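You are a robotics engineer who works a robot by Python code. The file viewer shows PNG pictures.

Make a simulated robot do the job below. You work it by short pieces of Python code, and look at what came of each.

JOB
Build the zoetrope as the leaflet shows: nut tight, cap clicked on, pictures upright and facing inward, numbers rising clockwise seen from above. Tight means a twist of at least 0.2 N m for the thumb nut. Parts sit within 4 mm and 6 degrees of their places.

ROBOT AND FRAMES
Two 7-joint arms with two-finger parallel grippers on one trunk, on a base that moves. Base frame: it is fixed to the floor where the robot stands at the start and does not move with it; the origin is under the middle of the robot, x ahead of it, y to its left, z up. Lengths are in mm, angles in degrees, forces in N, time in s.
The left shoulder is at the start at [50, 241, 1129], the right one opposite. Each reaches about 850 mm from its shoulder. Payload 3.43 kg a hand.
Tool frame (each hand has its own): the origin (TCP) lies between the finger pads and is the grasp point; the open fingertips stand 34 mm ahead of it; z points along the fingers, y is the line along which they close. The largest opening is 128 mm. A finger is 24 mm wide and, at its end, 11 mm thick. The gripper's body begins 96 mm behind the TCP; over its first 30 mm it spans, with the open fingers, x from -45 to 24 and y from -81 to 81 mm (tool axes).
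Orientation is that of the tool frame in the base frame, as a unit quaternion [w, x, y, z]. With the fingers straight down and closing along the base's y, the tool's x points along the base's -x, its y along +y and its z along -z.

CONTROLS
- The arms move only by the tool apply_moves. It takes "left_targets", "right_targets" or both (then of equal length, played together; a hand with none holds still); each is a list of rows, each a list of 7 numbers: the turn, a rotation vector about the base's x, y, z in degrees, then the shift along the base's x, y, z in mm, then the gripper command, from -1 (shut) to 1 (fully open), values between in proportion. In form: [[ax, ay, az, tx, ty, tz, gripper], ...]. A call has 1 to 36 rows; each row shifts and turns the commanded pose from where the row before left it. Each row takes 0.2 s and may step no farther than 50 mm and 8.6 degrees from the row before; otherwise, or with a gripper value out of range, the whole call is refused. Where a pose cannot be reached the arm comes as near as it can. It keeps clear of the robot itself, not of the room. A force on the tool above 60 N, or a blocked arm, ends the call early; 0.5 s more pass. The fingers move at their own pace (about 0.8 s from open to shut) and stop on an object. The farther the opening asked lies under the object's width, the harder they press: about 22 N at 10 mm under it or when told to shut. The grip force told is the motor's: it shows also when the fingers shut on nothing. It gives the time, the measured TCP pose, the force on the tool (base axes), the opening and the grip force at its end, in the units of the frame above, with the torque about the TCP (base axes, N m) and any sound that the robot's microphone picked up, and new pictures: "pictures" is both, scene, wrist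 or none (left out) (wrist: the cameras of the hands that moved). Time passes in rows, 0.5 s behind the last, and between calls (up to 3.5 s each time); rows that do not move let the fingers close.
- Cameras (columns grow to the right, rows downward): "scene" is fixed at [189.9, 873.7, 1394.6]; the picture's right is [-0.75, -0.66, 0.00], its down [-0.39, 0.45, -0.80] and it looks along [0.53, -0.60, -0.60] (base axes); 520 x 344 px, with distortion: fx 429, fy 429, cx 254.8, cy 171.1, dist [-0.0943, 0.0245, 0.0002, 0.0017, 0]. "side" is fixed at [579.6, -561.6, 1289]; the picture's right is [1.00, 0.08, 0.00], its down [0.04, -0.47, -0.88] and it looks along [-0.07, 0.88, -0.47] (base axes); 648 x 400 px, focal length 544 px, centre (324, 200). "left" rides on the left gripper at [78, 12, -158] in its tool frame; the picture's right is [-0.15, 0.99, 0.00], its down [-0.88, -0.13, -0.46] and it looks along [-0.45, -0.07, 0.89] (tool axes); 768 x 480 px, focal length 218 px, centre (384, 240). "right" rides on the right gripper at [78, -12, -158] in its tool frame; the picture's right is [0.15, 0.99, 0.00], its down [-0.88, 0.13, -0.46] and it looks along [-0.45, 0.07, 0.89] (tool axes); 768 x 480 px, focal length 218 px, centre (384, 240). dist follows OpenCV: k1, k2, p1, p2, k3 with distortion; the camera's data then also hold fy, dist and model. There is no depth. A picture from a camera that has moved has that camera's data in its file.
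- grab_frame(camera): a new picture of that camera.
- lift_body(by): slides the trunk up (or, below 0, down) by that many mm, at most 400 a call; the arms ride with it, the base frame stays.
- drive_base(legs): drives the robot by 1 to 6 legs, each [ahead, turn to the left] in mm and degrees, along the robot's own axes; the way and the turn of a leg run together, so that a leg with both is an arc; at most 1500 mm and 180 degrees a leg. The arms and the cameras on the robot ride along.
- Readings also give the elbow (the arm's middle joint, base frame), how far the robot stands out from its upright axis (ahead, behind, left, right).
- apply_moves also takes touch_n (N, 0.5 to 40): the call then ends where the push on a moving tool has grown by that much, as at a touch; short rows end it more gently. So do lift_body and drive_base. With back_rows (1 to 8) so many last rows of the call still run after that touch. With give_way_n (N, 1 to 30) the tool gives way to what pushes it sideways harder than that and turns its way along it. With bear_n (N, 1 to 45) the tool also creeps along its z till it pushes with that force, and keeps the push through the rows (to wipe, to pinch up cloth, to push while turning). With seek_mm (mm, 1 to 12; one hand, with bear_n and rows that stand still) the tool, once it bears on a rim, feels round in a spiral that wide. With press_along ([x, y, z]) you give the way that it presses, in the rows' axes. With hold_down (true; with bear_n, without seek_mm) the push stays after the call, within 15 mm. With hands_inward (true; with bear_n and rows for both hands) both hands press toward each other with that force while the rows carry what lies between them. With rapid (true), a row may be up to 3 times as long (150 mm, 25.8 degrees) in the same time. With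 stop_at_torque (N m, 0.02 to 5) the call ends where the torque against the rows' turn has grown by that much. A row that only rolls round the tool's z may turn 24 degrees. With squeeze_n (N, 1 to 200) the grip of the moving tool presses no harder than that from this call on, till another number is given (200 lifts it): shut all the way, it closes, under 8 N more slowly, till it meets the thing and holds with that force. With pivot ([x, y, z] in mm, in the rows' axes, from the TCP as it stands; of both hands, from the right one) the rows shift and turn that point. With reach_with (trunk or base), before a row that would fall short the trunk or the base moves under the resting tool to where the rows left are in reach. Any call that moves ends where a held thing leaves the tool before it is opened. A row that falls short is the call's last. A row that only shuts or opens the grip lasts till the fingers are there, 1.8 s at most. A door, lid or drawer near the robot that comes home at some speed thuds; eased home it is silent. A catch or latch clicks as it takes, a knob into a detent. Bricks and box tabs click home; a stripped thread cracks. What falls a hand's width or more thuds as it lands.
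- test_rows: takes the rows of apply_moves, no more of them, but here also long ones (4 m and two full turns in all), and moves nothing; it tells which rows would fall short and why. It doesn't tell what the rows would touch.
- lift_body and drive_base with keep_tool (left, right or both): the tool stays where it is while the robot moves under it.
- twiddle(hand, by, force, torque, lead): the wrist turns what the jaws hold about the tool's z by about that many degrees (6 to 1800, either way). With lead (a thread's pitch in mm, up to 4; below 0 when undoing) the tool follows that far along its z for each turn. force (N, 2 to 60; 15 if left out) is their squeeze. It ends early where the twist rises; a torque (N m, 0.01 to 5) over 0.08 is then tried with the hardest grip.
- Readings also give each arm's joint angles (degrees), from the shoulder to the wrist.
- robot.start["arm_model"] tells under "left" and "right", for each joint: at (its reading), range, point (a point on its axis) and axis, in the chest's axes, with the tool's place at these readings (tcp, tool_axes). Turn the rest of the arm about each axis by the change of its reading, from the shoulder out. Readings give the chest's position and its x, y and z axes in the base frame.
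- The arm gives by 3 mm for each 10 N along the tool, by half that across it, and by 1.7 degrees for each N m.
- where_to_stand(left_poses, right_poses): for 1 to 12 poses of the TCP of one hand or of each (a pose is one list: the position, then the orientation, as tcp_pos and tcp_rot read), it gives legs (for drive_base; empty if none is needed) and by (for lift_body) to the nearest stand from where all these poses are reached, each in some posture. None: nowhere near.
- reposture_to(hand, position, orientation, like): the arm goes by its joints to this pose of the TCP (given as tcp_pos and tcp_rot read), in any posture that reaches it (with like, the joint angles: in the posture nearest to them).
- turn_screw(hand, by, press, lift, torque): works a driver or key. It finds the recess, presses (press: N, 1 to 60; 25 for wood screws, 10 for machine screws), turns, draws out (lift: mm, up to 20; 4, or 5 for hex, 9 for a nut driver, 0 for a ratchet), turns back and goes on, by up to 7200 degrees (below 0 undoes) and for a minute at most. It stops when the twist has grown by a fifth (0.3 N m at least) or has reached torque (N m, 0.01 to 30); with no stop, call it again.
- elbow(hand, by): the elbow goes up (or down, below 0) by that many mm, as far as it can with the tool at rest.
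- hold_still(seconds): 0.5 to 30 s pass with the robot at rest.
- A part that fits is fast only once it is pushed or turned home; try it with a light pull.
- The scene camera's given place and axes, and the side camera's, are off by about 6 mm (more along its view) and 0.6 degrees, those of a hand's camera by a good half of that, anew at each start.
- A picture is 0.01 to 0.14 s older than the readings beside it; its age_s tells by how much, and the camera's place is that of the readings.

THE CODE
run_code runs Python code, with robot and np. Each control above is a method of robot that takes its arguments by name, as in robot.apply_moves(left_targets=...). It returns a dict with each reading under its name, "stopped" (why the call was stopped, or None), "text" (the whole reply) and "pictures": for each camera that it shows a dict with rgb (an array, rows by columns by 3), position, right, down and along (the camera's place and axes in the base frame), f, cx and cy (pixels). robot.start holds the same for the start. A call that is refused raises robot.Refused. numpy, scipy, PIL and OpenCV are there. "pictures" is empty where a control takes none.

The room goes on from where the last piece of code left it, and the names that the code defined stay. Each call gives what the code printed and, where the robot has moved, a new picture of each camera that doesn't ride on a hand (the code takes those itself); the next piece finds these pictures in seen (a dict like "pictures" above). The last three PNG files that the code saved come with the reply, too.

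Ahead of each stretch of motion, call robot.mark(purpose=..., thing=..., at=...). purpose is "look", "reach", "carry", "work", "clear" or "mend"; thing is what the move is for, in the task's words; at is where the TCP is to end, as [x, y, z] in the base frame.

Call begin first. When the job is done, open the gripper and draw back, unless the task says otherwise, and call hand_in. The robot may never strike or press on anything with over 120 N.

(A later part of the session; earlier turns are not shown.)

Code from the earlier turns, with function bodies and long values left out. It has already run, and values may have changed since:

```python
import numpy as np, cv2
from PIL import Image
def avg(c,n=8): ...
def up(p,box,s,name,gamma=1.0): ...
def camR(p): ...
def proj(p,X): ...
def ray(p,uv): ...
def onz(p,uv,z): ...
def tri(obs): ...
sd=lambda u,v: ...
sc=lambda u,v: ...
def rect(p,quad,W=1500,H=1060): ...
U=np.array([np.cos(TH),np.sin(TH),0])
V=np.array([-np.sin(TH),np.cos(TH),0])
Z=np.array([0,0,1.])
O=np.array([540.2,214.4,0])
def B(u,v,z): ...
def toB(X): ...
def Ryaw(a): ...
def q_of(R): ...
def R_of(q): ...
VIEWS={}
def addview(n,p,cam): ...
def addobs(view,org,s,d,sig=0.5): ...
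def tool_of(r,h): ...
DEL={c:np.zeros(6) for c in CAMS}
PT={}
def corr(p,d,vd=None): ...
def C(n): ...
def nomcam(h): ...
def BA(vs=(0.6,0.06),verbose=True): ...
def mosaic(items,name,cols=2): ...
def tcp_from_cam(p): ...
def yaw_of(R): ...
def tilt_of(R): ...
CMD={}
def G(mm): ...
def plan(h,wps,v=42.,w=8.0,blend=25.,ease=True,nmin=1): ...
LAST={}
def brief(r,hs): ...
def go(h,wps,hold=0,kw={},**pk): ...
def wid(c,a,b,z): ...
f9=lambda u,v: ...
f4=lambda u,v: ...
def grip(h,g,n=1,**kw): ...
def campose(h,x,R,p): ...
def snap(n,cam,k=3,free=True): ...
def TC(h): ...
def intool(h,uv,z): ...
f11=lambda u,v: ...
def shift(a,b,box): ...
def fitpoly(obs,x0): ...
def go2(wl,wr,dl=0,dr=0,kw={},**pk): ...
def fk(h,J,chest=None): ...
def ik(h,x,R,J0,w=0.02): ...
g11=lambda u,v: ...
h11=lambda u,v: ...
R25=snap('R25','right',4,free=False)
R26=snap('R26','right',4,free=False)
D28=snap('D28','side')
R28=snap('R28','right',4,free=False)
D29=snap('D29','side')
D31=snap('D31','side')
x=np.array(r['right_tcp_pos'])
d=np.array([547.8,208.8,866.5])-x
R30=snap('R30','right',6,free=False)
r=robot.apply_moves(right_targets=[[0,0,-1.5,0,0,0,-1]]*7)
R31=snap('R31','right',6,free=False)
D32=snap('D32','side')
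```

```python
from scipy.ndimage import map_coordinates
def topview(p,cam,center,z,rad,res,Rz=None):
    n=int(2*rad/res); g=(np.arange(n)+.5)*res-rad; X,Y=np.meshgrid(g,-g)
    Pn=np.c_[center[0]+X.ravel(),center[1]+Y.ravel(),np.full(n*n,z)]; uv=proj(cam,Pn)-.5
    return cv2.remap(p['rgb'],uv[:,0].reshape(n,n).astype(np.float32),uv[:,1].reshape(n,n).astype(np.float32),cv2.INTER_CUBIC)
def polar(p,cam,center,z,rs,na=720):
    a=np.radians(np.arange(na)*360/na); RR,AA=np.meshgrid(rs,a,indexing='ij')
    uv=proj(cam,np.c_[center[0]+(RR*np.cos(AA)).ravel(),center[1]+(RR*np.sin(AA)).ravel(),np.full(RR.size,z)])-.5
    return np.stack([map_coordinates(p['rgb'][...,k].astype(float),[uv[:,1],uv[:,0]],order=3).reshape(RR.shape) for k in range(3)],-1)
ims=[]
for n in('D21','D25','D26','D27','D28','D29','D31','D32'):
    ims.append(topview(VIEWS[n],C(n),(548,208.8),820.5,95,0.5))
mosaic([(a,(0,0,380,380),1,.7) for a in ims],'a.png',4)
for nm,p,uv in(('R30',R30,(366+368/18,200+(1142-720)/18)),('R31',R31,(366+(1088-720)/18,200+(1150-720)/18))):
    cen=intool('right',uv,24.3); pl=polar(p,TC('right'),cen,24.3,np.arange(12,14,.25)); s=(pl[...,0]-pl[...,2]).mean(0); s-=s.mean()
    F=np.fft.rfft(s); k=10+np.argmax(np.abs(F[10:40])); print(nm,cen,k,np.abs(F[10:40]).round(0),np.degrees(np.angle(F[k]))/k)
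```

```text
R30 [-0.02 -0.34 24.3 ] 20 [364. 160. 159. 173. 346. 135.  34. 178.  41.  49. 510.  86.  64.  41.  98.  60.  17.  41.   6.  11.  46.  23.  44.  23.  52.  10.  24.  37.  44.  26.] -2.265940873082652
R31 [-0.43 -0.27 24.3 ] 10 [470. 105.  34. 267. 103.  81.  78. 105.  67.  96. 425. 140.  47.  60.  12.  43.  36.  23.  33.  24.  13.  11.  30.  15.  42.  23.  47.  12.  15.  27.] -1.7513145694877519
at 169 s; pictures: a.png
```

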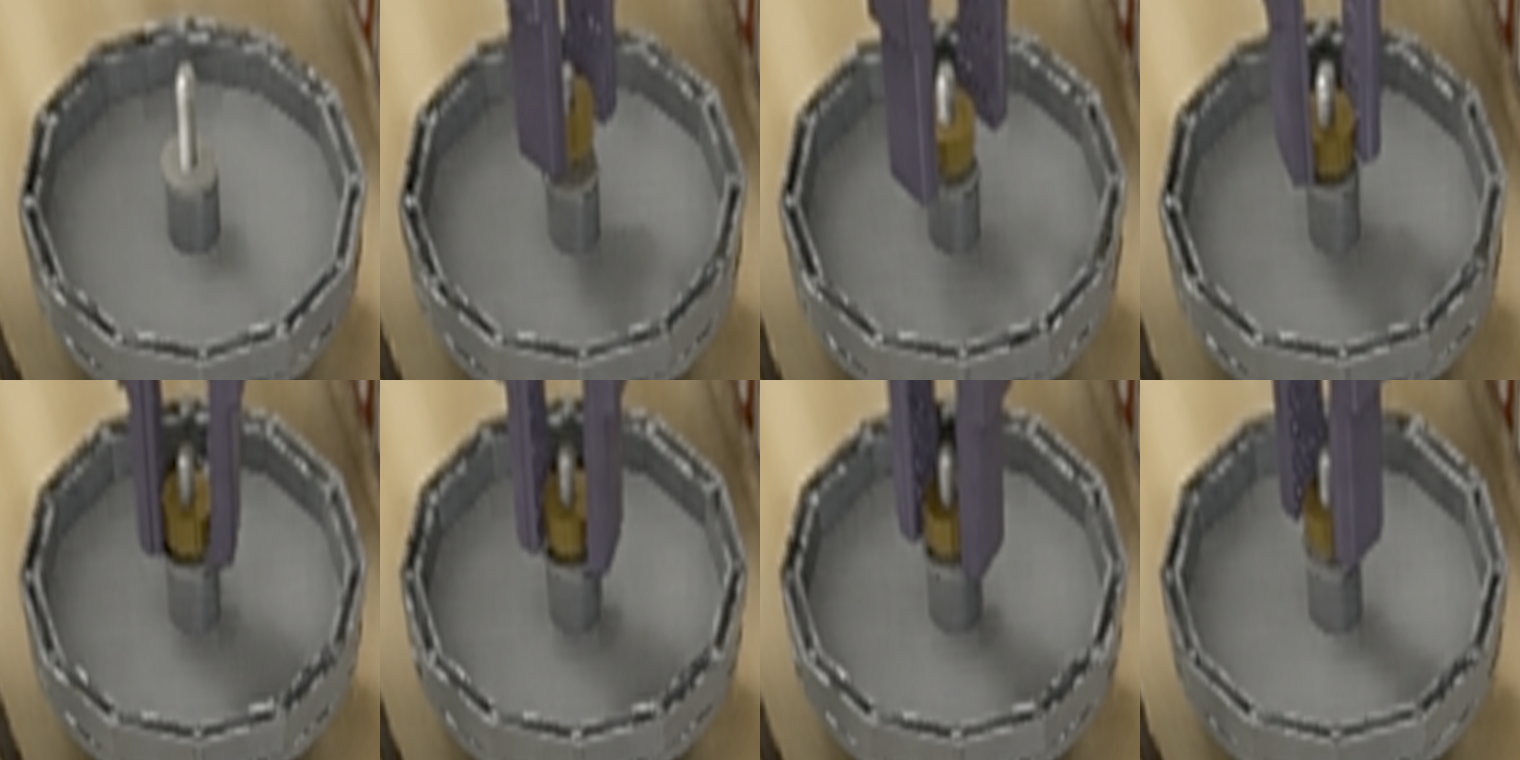

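```python
def knurl(p,zt,uv0):
    cam=TC('right'); cen=intool('right',uv0,zt)
    pl=polar(p,cam,cen,zt,np.arange(11.8,14.2,.2)); s=(pl[...,0]-pl[...,2]).mean(0)
    from scipy.ndimage import gaussian_filter1d
    s=s-gaussian_filter1d(s,18,mode='wrap'); a=np.radians(np.arange(720)/2)
    out=[]
    for lo,hi in((125,235),(-55,55)):
        w=np.zeros(720); idx=np.arange(lo*2,hi*2)%720; w[idx]=np.hanning(len(idx))
        F=(s*w*np.exp(1j*20*a)).sum(); out.append((round(abs(F)),round(np.degrees(np.angle(F))/20,1)))
    return out
for nm,p,zt,uv in(('R25',R25,23.8,(355+348/11,185+413/11)),('R26',R26,24,(355+348/11,185+418/11)),('R28',R28,21,(345+(1187-812)/9,190+(952-630)/9)),('R30',R30,24.3,(366+368/18,200+(1142-720)/18)),('R31',R31,24.3,(366+(1088-720)/18,200+(1150-720)/18))):
    k=knurl(p,zt,uv); yw=yaw_of(p['R']); print(nm,'yaw %.1f'%yw,k,'world phase',round((yw+180-k[0][1])%18,1))
ims=[]
for p,uv in((R30,(366+368/18,200+(1142-720)/18)),(R31,(366+(1088-720)/18,200+(1150-720)/18))):
    ims.append(topview(p,TC('right'),intool('right',uv,24.3),24.3,18,0.05))
mosaic([(a,(0,0,720,720),1,.7) for a in ims],'a.png',2)
```

```text
R25 yaw 138.8 [(109, np.float64(2.5)), (77, np.float64(3.2))] world phase 10.3
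R26 yaw 138.3 [(103, np.float64(4.2)), (57, np.float64(5.0))] world phase 8.1
R28 yaw -98.4 [(83, np.float64(-0.2)), (23, np.float64(-2.7))] world phase 9.8
R30 yaw -122.0 [(95, np.float64(2.3)), (70, np.float64(2.2))] world phase 1.7
R31 yaw -132.3 [(96, np.float64(-8.5)), (43, np.float64(-8.0))] world phase 2.2
at 169 s; pictures: a.png
```

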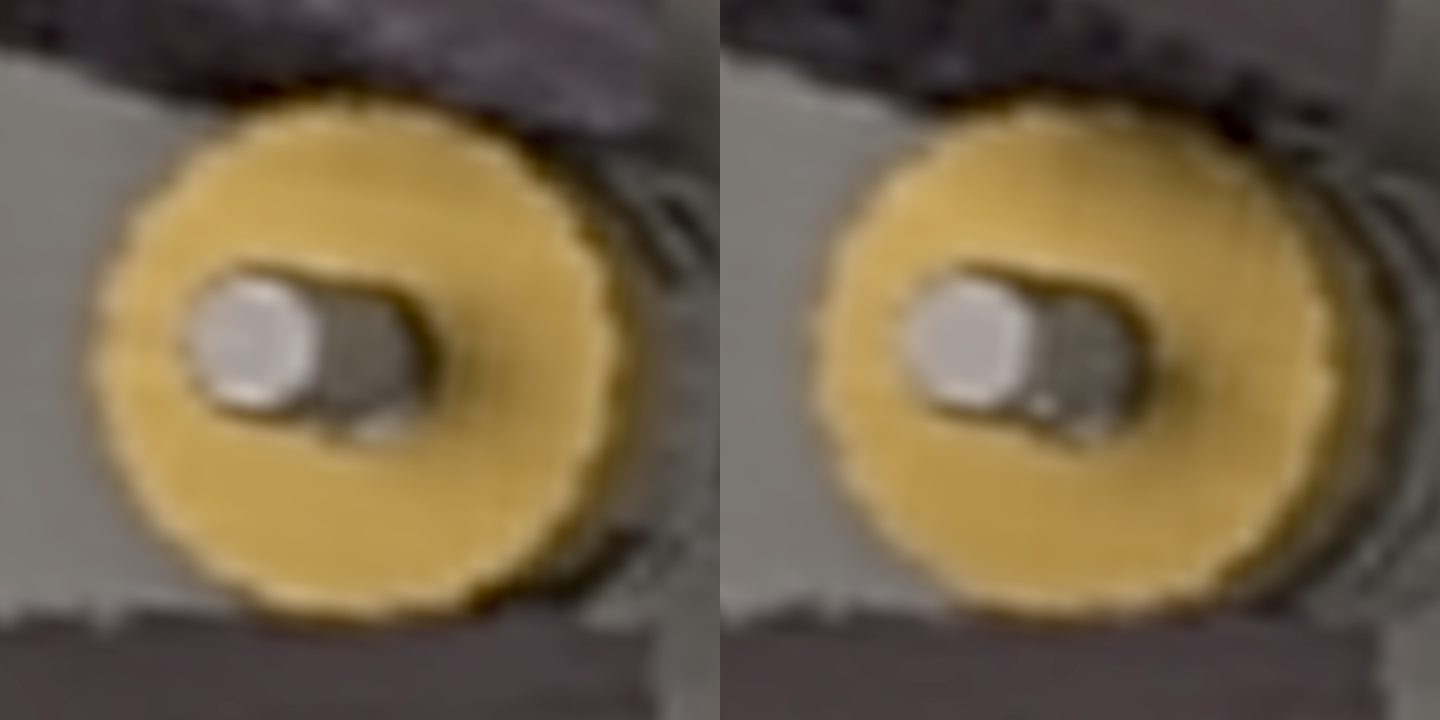

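```python
r=robot.hold_still(seconds=0.5); brief(r,['right'])
t0=r['right_wrist_torque'][2]
r=robot.apply_moves(right_targets=[[0,0,-2.0,0,0,0,-1]]*8,stop_at_torque=round(0.26-t0,3)); LAST['r']=r; brief(r,['right'])
R32=snap('R32','right',6,free=False)
mosaic([(R31,(366,200,406,240),18,.7),(R32,(366,200,406,240),18,.7)],'b.png')
```

```text
t 169.8 stopped: None
right tcp [548.8, 210.1, 867.0] B [  6.73  -6.87 867.  ] yaw -132.4 tilt [0.1  0.05] F [2.5, -1.1, -1.3] T [0.02, -0.06, 0.08] open 24.8 grip 21.8 J [85.2, 4.9, -89.5, 95.3, -94.9, 90.6, 61.9]
t 171.8 stopped: None
right tcp [548.8, 209.8, 866.2] B [  6.63  -7.15 866.2 ] yaw -147.8 tilt [ 0.28 -0.16] F [2.0, -2.5, -0.2] T [-0.02, 0.0, 0.23] open 23.3 grip 22.1 J [84.9, 4.8, -89.2, 95.3, -95.2, 91.0, 77.7]
  > right joints allow a turn about the tool's z of: [100.0, -250.0]
R32 cam-cmd [ 0.48  1.95 -5.17] read-cmd [ 0.5  2.  -6.7] yaw -147.87 tilt [ 0.29 -0.1 ]
at 172 s; pictures: scene, side, b.png
```

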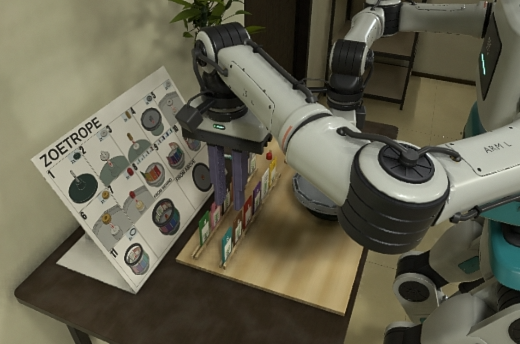

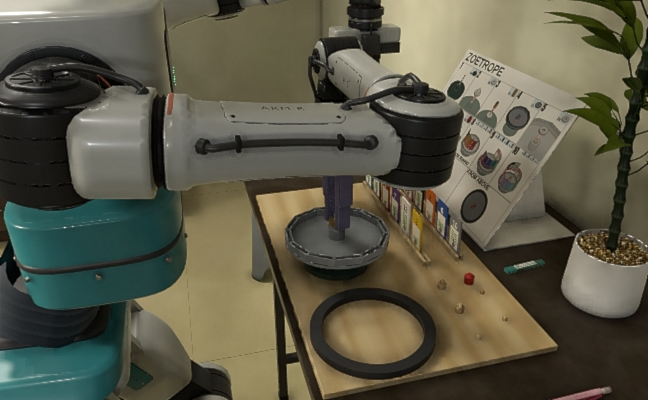

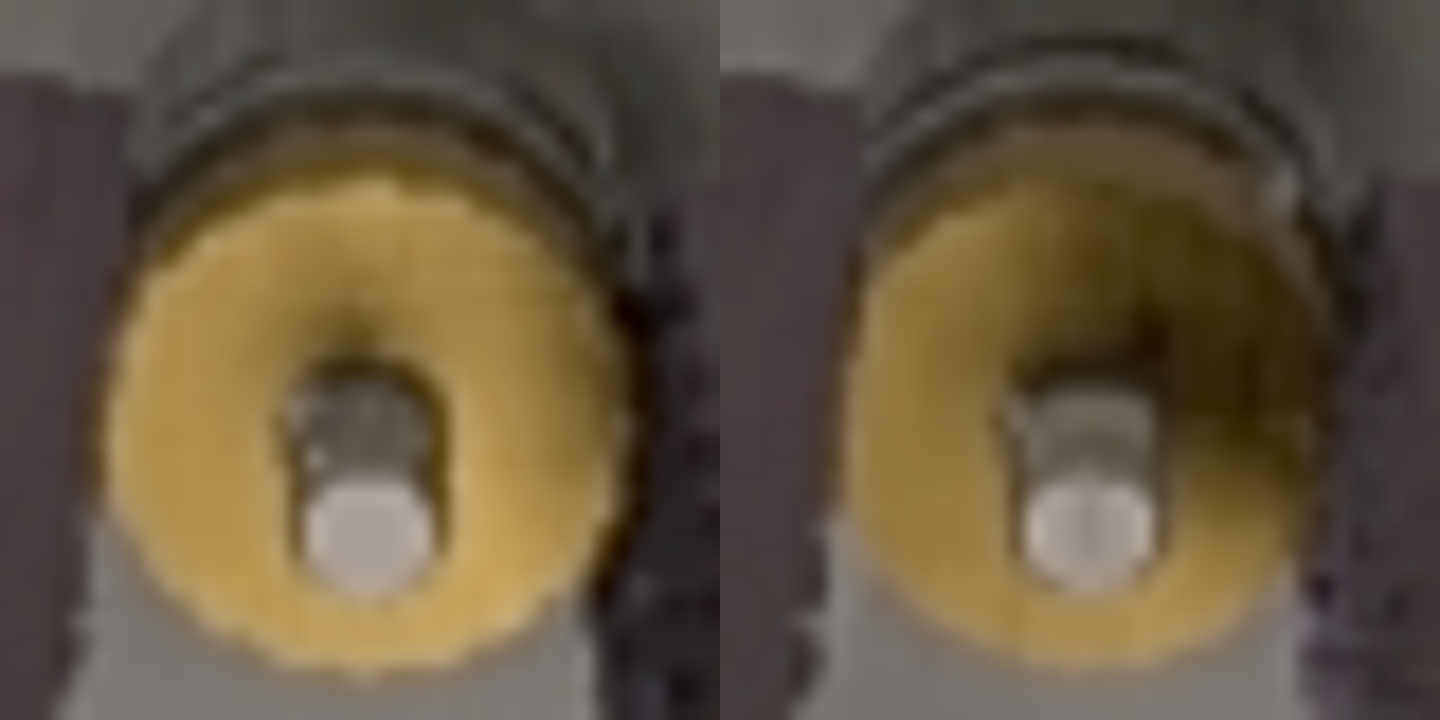

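```python
print(knurl(R32,23.3,(366+(1086-720)/18,200+428/18)))
r=robot.apply_moves(right_targets=[[0,0,-1.25,0,0,0,-1]]*4+[[0,0,0,0,0,0,-1]]*2); LAST['r']=r; brief(r,['right'])
R33=snap('R33','right',6,free=False); D33=snap('D33','side')
print(knurl(R33,23.3,(366+(1086-720)/18,200+428/18)))
mosaic([(topview(VIEWS[n],C(n),(548,208.8),820.5,95,0.3),(0,0,633,633),1,.7) for n in('D32','D33')],'a.png',2)
```

```text
[(34, np.float64(-3.7)), (15, np.float64(-0.2))]
t 173.0 stopped: None
right tcp [548.2, 209.9, 867.4] B [  6.1   -6.86 867.4 ] yaw -152.9 tilt [-0.03  0.11] F [-0.1, 1.7, -0.4] T [-0.07, 0.0, 0.28] open 23.3 grip 21.6 J [84.7, 5.0, -89.0, 95.5, -95.3, 91.0, 82.8]
  > right joints allow a turn about the tool's z of: [90.0, -250.0]
R33 cam-cmd [-1.74  3.22 -4.28] read-cmd [-0.1  2.1 -5.5] yaw -152.96 tilt [0.02 0.12]
[(52, np.float64(-6.5)), (22, np.float64(1.8))]
at 173 s; pictures: scene, side, a.png
```

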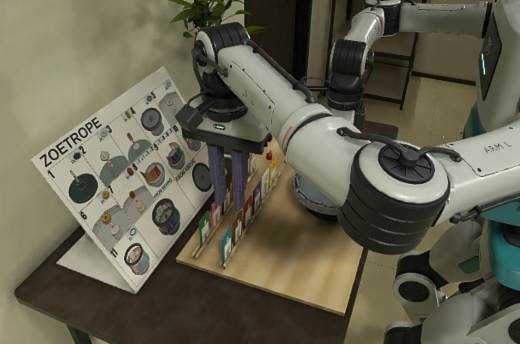

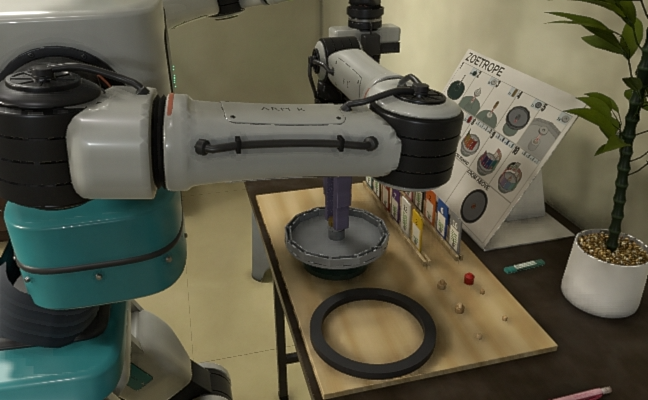

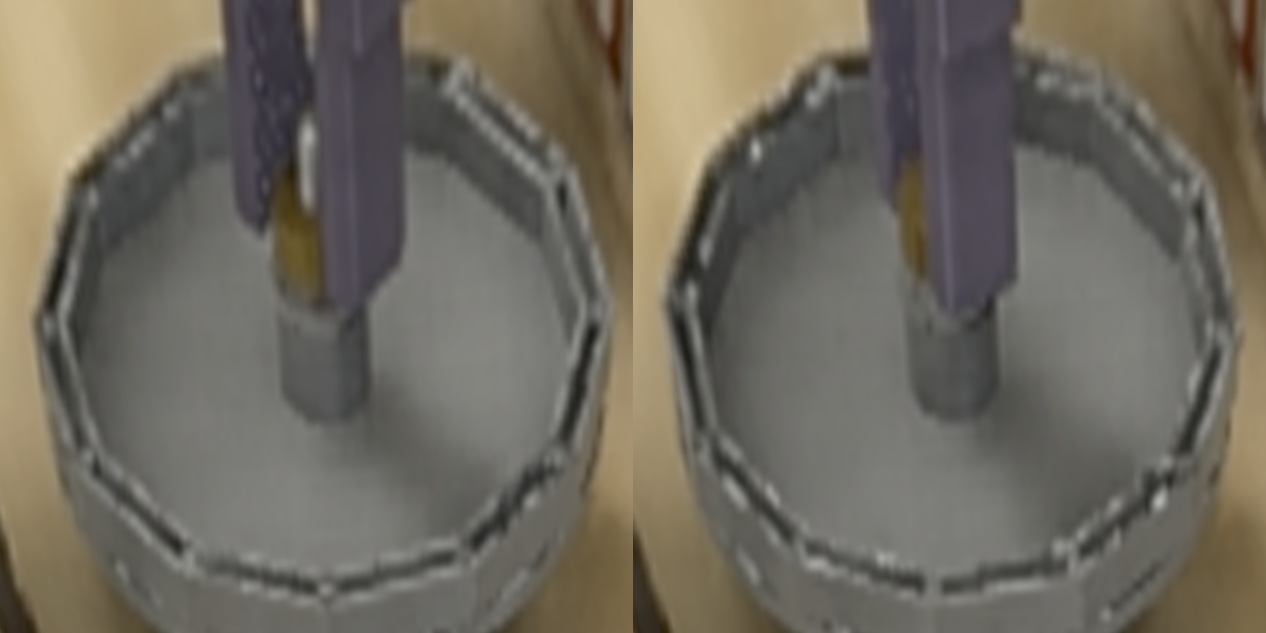

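```python
robot.mark(purpose="clear",thing="thumb nut",at=[548,209,905])
r=grip('right',G(34))
R34=snap('R34','right',2,free=False)
CMD['right']=[R34['x'].copy(),R34['R'],G(34)]
x=CMD['right'][0]; c=PT['cap']
robot.mark(purpose="reach",thing="red cap",at=[c[0],c[1],798.5])
r=go('right',[([x[0],x[1],908],None,None),([c[0]-10,c[1]-4,903],Ryaw(-90),G(28)),([c[0],c[1],835],Ryaw(-86),None)])
R35=snap('R35','right'); D35=snap('D35','side')
up(R35,(330,160,490,270),9,'b.png',0.8); up(D35,(300,195,380,265),12,'a.png',0.8)
print((proj(C('R35'),[PT['cap']])-[330,160])*9)
```

```text
t 173.8 stopped: None
right tcp [548.3, 209.7, 867.4] B [  6.13  -7.08 867.4 ] yaw -153.5 tilt [0.09 0.14] F [0.4, -0.4, -0.7] T [0.03, 0.01, 0.0] open 34.5 grip 0.0 J [84.7, 4.9, -89.0, 95.5, -95.3, 91.0, 83.2]
  > right joints allow a turn about the tool's z of: [90.0, -250.0]
R34 cam-cmd [-0.49  2.42 -6.28] read-cmd [ 0.   1.9 -5.5] yaw -153.48 tilt [0.1  0.16]
t 176.9 stopped: None
right tcp [765.0, 160.8, 835.8] B [ 195.1  -123.87  835.8 ] yaw -85.9 tilt [-0.32 -0.01] F [-0.6, -0.5, -0.7] T [0.02, 0.01, 0.02] open 28.4 grip 0.0 J [83.3, 10.7, -89.0, 59.7, -95.3, 86.6, -25.6]
  > right joints allow a turn about the tool's z of: [200.0, -140.0]
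R35 cam-cmd [ 0.9  -1.8   1.69] read-cmd [ 1.43 -1.49  0.8 ] yaw -85.93 tilt [-0.36 -0.04]
[[507.9 439. ]]
at 177 s; pictures: scene, side, b.png, a.png
```

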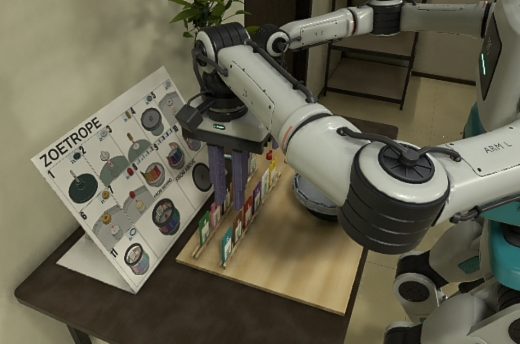

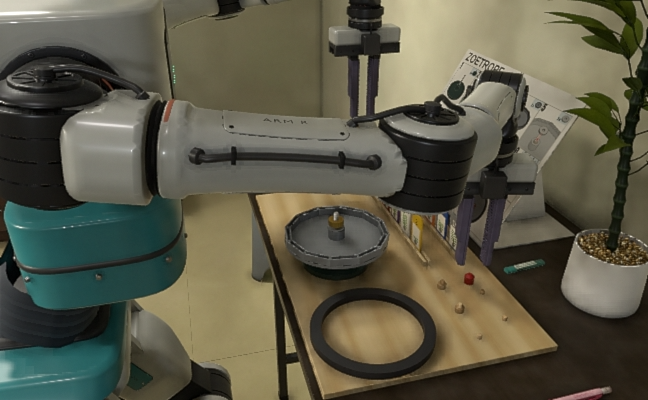

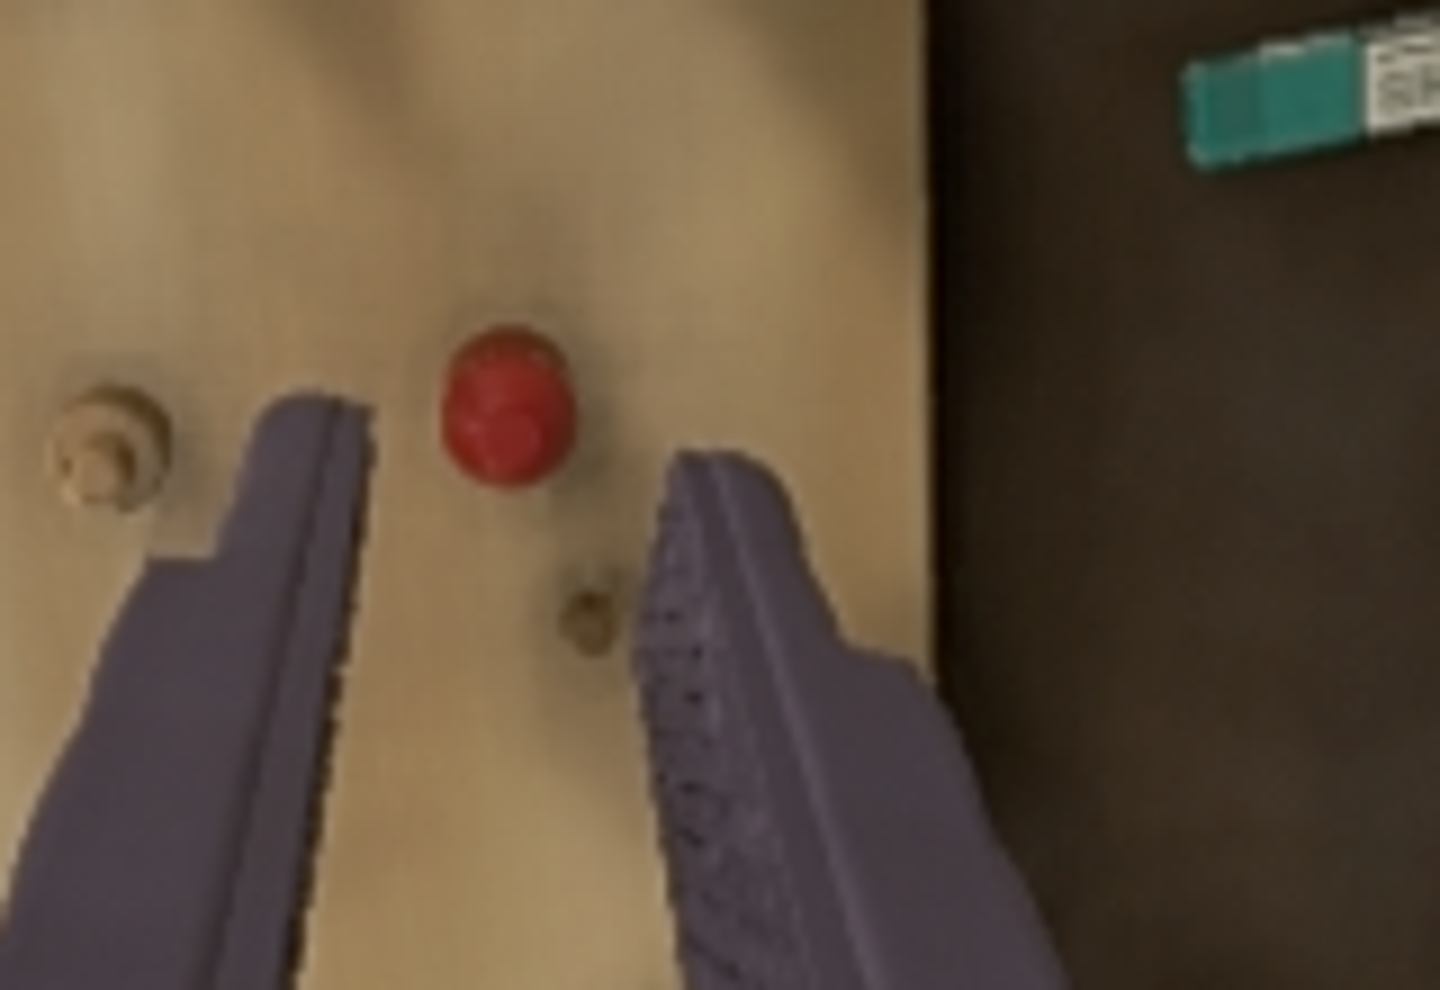

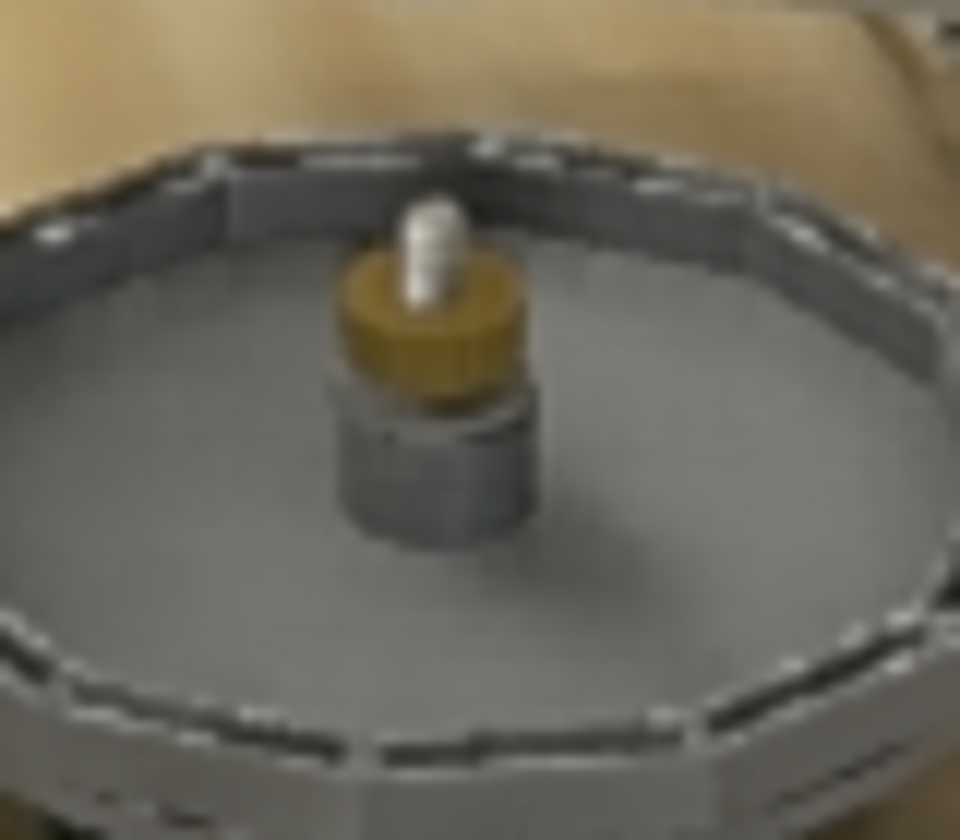

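```python
CMD['right'][0]=CMD['right'][0]+[0.9,-1.2,1.0]
x=CMD['right'][0]
e=intool('right',f9(511,436),x[2]-775.7); print('cap in tool',e)
t=x+Ryaw(-86).apply([e[0],e[1]-0.3,0]); t[2]=798.3
r=go('right',[(t,None,G(25))],v=22)
r=grip('right',-1)
R36=snap('R36','right')
sp=np.array([547.6,209.5,853])
robot.mark(purpose="carry",thing="red cap",at=[sp[0],sp[1],882])
x=CMD['right'][0]; t=np.array([sp[0],sp[1],897.])
r=go('right',[(x+[0,0,22],None,None),(x+[-14,-4,112],None,None),(t+[0,0,15],None,None),(t,None,None)])
R37=snap('R37','right',5); D37=snap('D37','side',5)
mosaic([(R36,(355,185,420,255),11,.6),(R37,(355,185,420,255),11,.6)],'b.png'); up(D37,(315,190,360,240),18,'a.png',0.7)
```

```text
cap in tool [ 1.24  0.16 60.3 ]
t 178.2 stopped: None
right tcp [763.4, 162.3, 797.6] B [ 194.08 -121.93  797.6 ] yaw -85.9 tilt [-0.32 -0.01] F [0.0, 0.9, -0.1] T [-0.02, 0.01, 0.0] open 25.5 grip 0.0 J [80.0, 9.4, -90.5, 57.3, -97.0, 83.1, -26.4]
  > right joints allow a turn about the tool's z of: [200.0, -140.0]
t 179.0 stopped: None
right tcp [763.3, 162.4, 797.6] B [ 194.02 -121.8   797.6 ] yaw -85.9 tilt [-0.32 -0.01] F [0.3, 0.3, 0.2] T [-0.01, 0.0, 0.02] open 14.5 grip 22.4 J [80.0, 9.4, -90.5, 57.3, -97.0, 83.1, -26.4]
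  > right joints allow a turn about the tool's z of: [200.0, -140.0]
R36 cam-cmd [-1.94  0.81  0.9 ] read-cmd [-0.95  0.08 -0.7 ] yaw -85.89 tilt [-0.32 -0.  ]
t 181.5 stopped: None
right tcp [546.0, 209.7, 896.0] B [  3.95  -6.33 896.  ] yaw -85.9 tilt [-0.08 -0.08] F [0.3, 0.0, -0.5] T [-0.02, -0.01, -0.03] open 14.5 grip 22.4 J [87.8, 4.5, -87.1, 95.4, -91.9, 93.0, 16.0]
  > right joints allow a turn about the tool's z of: [160.0, -180.0]
R37 cam-cmd [-1.4   1.59 -1.07] read-cmd [-1.6  0.2 -1. ] yaw -85.85 tilt [-0.04 -0.09]
at 181 s; pictures: scene, side, b.png, a.png
```

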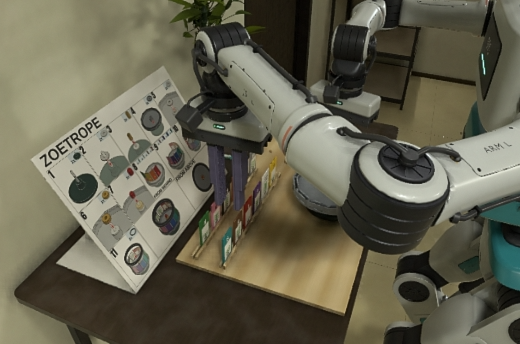

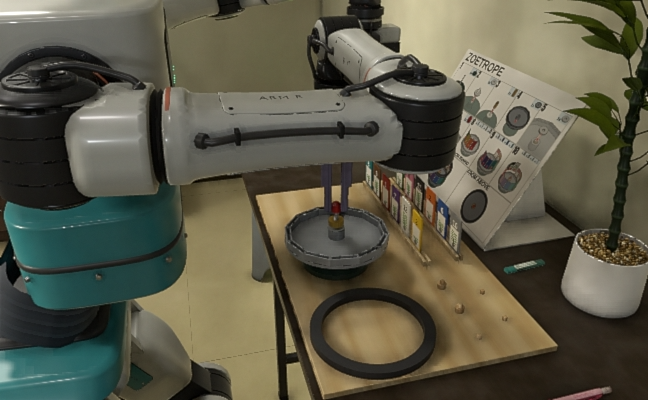

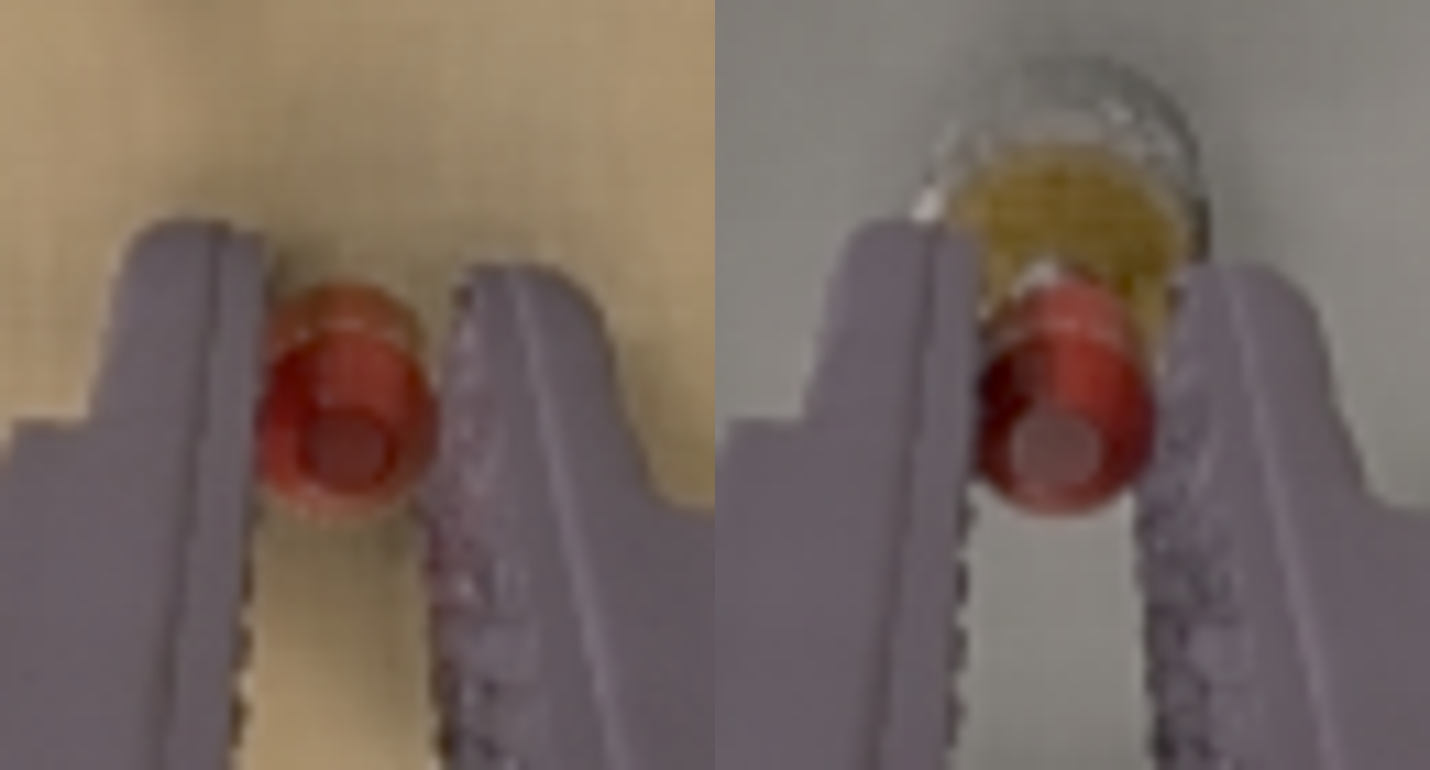

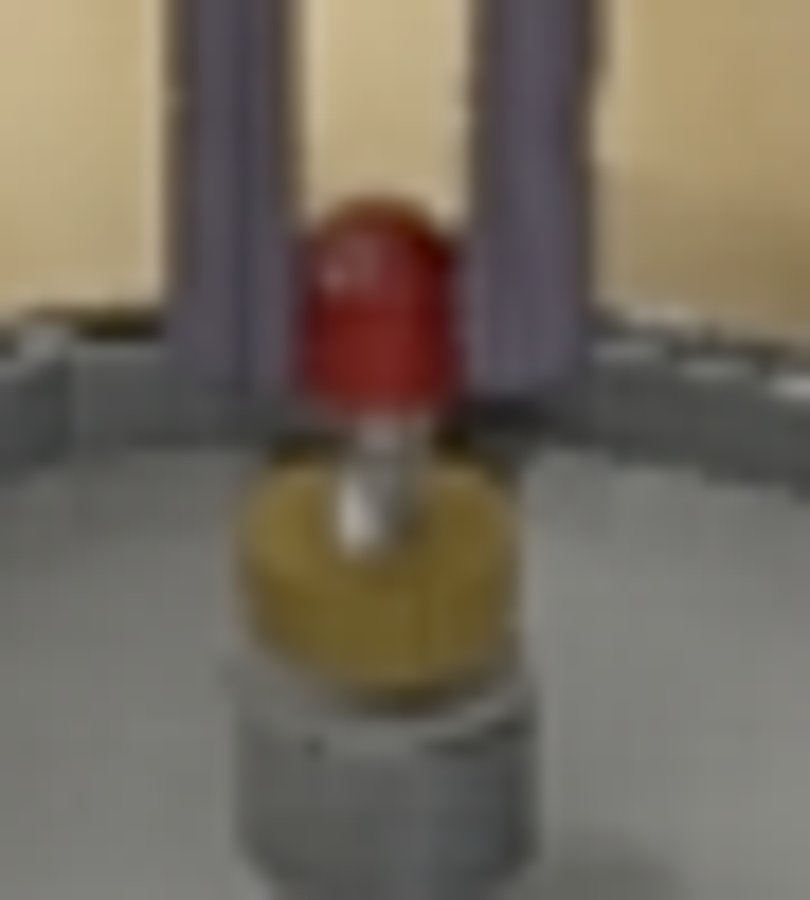

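```python
a=intool('right',h11(342,449),22.5); a2=intool('right',h11(350,281),38.2)-[7.5,0,0]
b=intool('right',h11(352,142),63)-[13,0,0]; c_=intool('right',h11(340,257),53.4)-[4,0,0]; d_=intool('right',h11(360,57),89)-[14,0,0]
print(a,a2,b,c_,d_)
print('ref R23',intool('right',h11(348,57),897.3-807)-[14,0,0])
```

```text
[-1.51 -0.44 22.5 ] [-0.69 -0.91 38.2 ] [-1.7  -1.15 63.  ] [-0.45 -1.14 53.4 ] [-1.46 -0.21 89.  ]
ref R23 [-1.97 -1.34 90.3 ]
at 181 s; pictures: none, as the robot has not moved
```

```python
x=CMD['right'][0]+Ryaw(-86).apply([0.3,-0.2,0]); SPC=x.copy()
r=go('right',[(x+[0,0,-2],None,None),([x[0],x[1],879],None,None)],v=2.5,ease=False,blend=1,kw=dict(touch_n=3))
R38=snap('R38','right',4,free=False); D38=snap('D38','side',4)
mosaic([(R38,(355,185,420,255),11,.6),(D38,(315,190,360,240),15,.7)],'b.png')
```

```text
t 183.5 stopped: stopped in row 8 (right hand): the force on the tool changed by as much as was asked; the commanded pose now lies on the row's line, as far along as the tool got
right tcp [546.8, 211.0, 884.4] B [  5.13  -5.36 884.4 ] yaw -85.9 tilt [-0.08 -0.08] F [-0.4, -0.8, 0.6] T [-0.01, -0.01, 0.02] open 14.5 grip 21.5 J [86.8, 4.5, -88.2, 95.4, -93.0, 92.0, 16.0]
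  > right joints allow a turn about the tool's z of: [160.0, -180.0]
  > stopped in row 8 (right hand): the force on the tool changed by as much as was asked; the commanded pose now lies on the row's line, as far along as the tool got
R38 cam-cmd [ 0.59 -0.31 -0.29] read-cmd [0. 0. 0.] yaw -85.89 tilt [-0.03 -0.08]
at 184 s; pictures: scene, side, b.png
```

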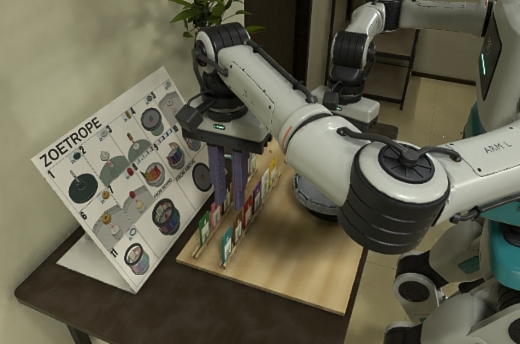

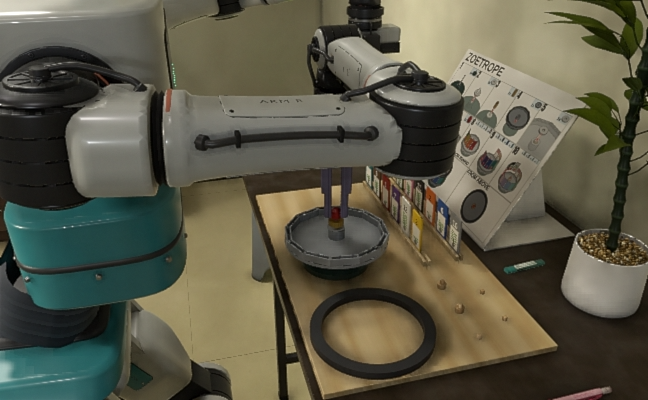

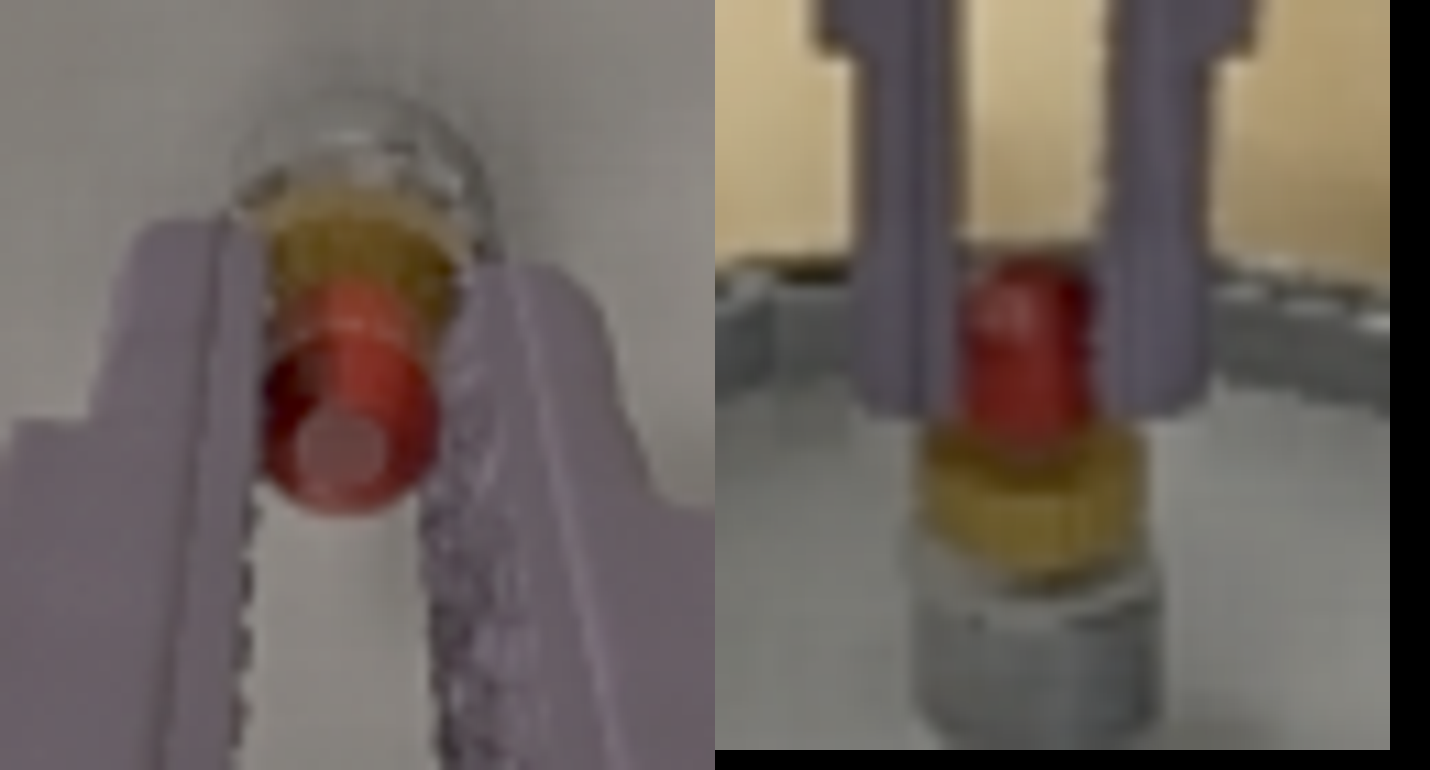

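```python
robot.mark(purpose="work",thing="red cap (press until it clicks)",at=[SPC[0],SPC[1],881])
r=robot.apply_moves(right_targets=[[0,0,0,0,0,-1.5,-1]]*5,touch_n=18); LAST['r']=r; brief(r,['right'])
R39=snap('R39','right',4,free=False); D39=snap('D39','side',4)
mosaic([(R39,(355,185,420,255),11,.6),(D39,(315,190,360,240),15,.7)],'b.png')
```

```text
t 184.8 stopped: None
right tcp [547.7, 210.7, 882.5] B [  5.89  -5.94 882.5 ] yaw -85.9 tilt [ 0.08 -0.08] F [0.6, -2.2, 13.2] T [-0.1, -0.01, -0.01] open 14.5 grip 21.9 J [86.6, 4.5, -88.3, 95.2, -93.3, 91.8, 15.8]
  > right joints allow a turn about the tool's z of: [160.0, -180.0]
  > heard: snap
R39 cam-cmd [ 0.4  -0.17 -1.86] read-cmd [ 0.9 -0.3 -1.9] yaw -85.85 tilt [ 0.1  -0.08]
at 185 s; pictures: scene, side, b.png
```

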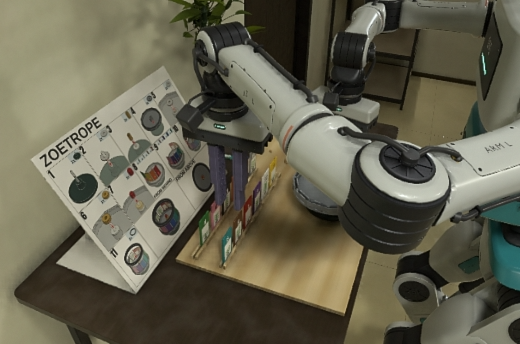

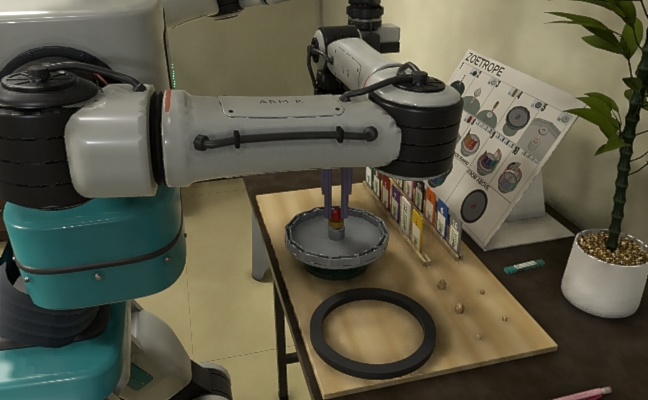

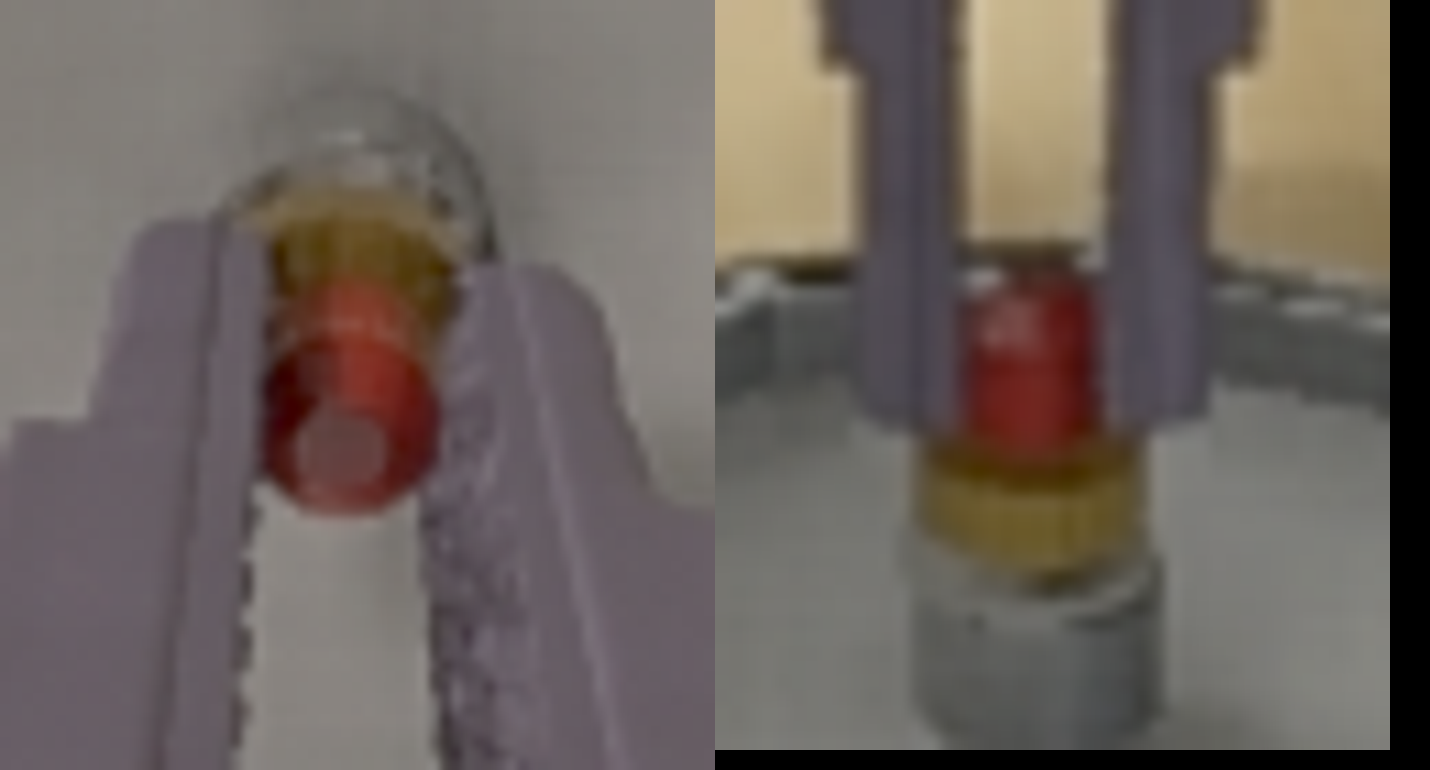

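```python
robot.mark(purpose="work",thing="red cap (light pull to check)",at=[SPC[0],SPC[1],883])
r=robot.apply_moves(right_targets=[[0,0,0,0,0,4.5,-1],[0,0,0,0,0,2.3,-1]]+[[0,0,0,0,0,0,-1]]*2); LAST['r']=r; brief(r,['right'])
D40=snap('D40','side',4); print(shift(D39,D40,(331,205,342,224)))
```

```text
t 185.7 stopped: None
right tcp [547.7, 210.7, 882.5] B [  5.89  -5.94 882.5 ] yaw -85.8 tilt [0. 0.] F [0.3, 0.1, -2.5] T [0.01, -0.02, 0.02] open 14.5 grip 21.6 J [86.7, 4.6, -88.3, 95.4, -93.1, 91.8, 15.9]
  > right joints allow a turn about the tool's z of: [160.0, -180.0]
(0.917, array([0.12, 0.24], dtype=float32))
at 186 s; pictures: scene, side
```

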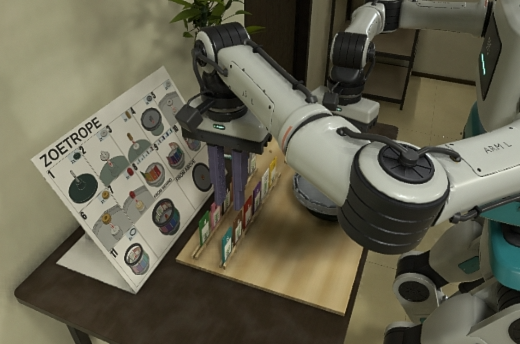

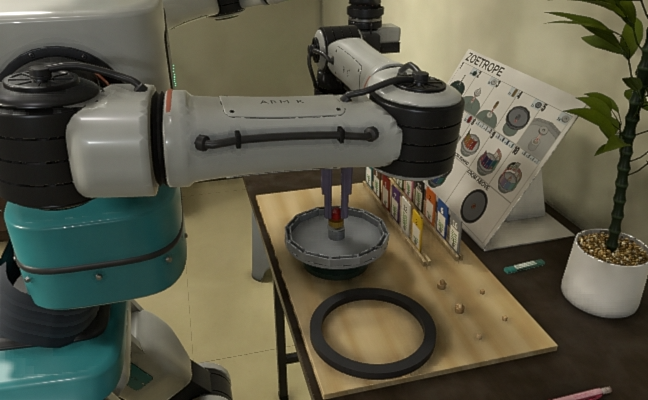

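```python
addobs('L17',(230,90),4.5,dict(bFL=(88,456),bBL=(1014,314)),0.4)
addobs('R35',(330,160),9,dict(cap=(511,436)),0.35)
BA(verbose=False); print(DEL)
for k in('yelR','tealL','greyR','greenL','bFL','bBL','bBR'): print(k,toB(PT[k]))
print('yellow w',wid(C('R21'),f9(925,292),f9(1352,12),836.7))
def planeview(n,u0,v0,v1,z0,z1,res=0.25):
    vs=np.arange(v1,v0,-res); zs=np.arange(z1,z0,-res); VV,ZZ=np.meshgrid(vs,zs)
    X=O+u0*U+VV.ravel()[:,None]*V+ZZ.ravel()[:,None]*Z; uv=proj(C(n),X)-.5
    a=cv2.remap(VIEWS[n]['rgb'],uv[:,0].reshape(VV.shape).astype(np.float32),uv[:,1].reshape(VV.shape).astype(np.float32),cv2.INTER_CUBIC)
    a=(255*(a/255.)**.7).astype(np.uint8).copy()
    for v in range(-50,270,10): c=int((v1-v)/res); cv2.line(a,(c,0),(c,14 if v%50 else 30),(255,255,0),1)
    for z in (760,837): c=int((z1-z)/res); cv2.line(a,(0,c),(25,c),(255,255,0),1)
    return a
Image.fromarray(np.vstack([planeview(n,u,-70,270,750,850,0.22) for n,u in(('L12',146.5),('S0',146.5),('R1',146.5))])).save('a.png')
Image.fromarray(np.vstack([planeview(n,u,-70,270,750,850,0.22) for n,u in(('R11',205.5),('S0',205.5),('D0',205.5))])).save('b.png')
```

```text
{'scene': array([-2.86, -0.  ,  1.46,  0.31, -0.07, -0.18]), 'side': array([ 2.14, -0.01, -3.41, -0.12,  0.25,  0.05]), 'left': array([-2.36, -2.33, -3.22, -0.07,  0.1 ,  0.08]), 'right': array([-2.35,  0.5 ,  8.4 , -0.28, -0.03, -0.11])}
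yelR [148.24 -32.86 836.22]
tealL [147.25 250.28 837.22]
greyR [206.9  -56.91 837.29]
greenL [206.77 227.06 836.83]
bFL [-90.29 268.05 759.57]
bBL [243.85 267.99 759.57]
bBR [ 245.06 -283.69  759.56]
yellow w 34.93926609036768
at 186 s; pictures: a.png, b.png
```

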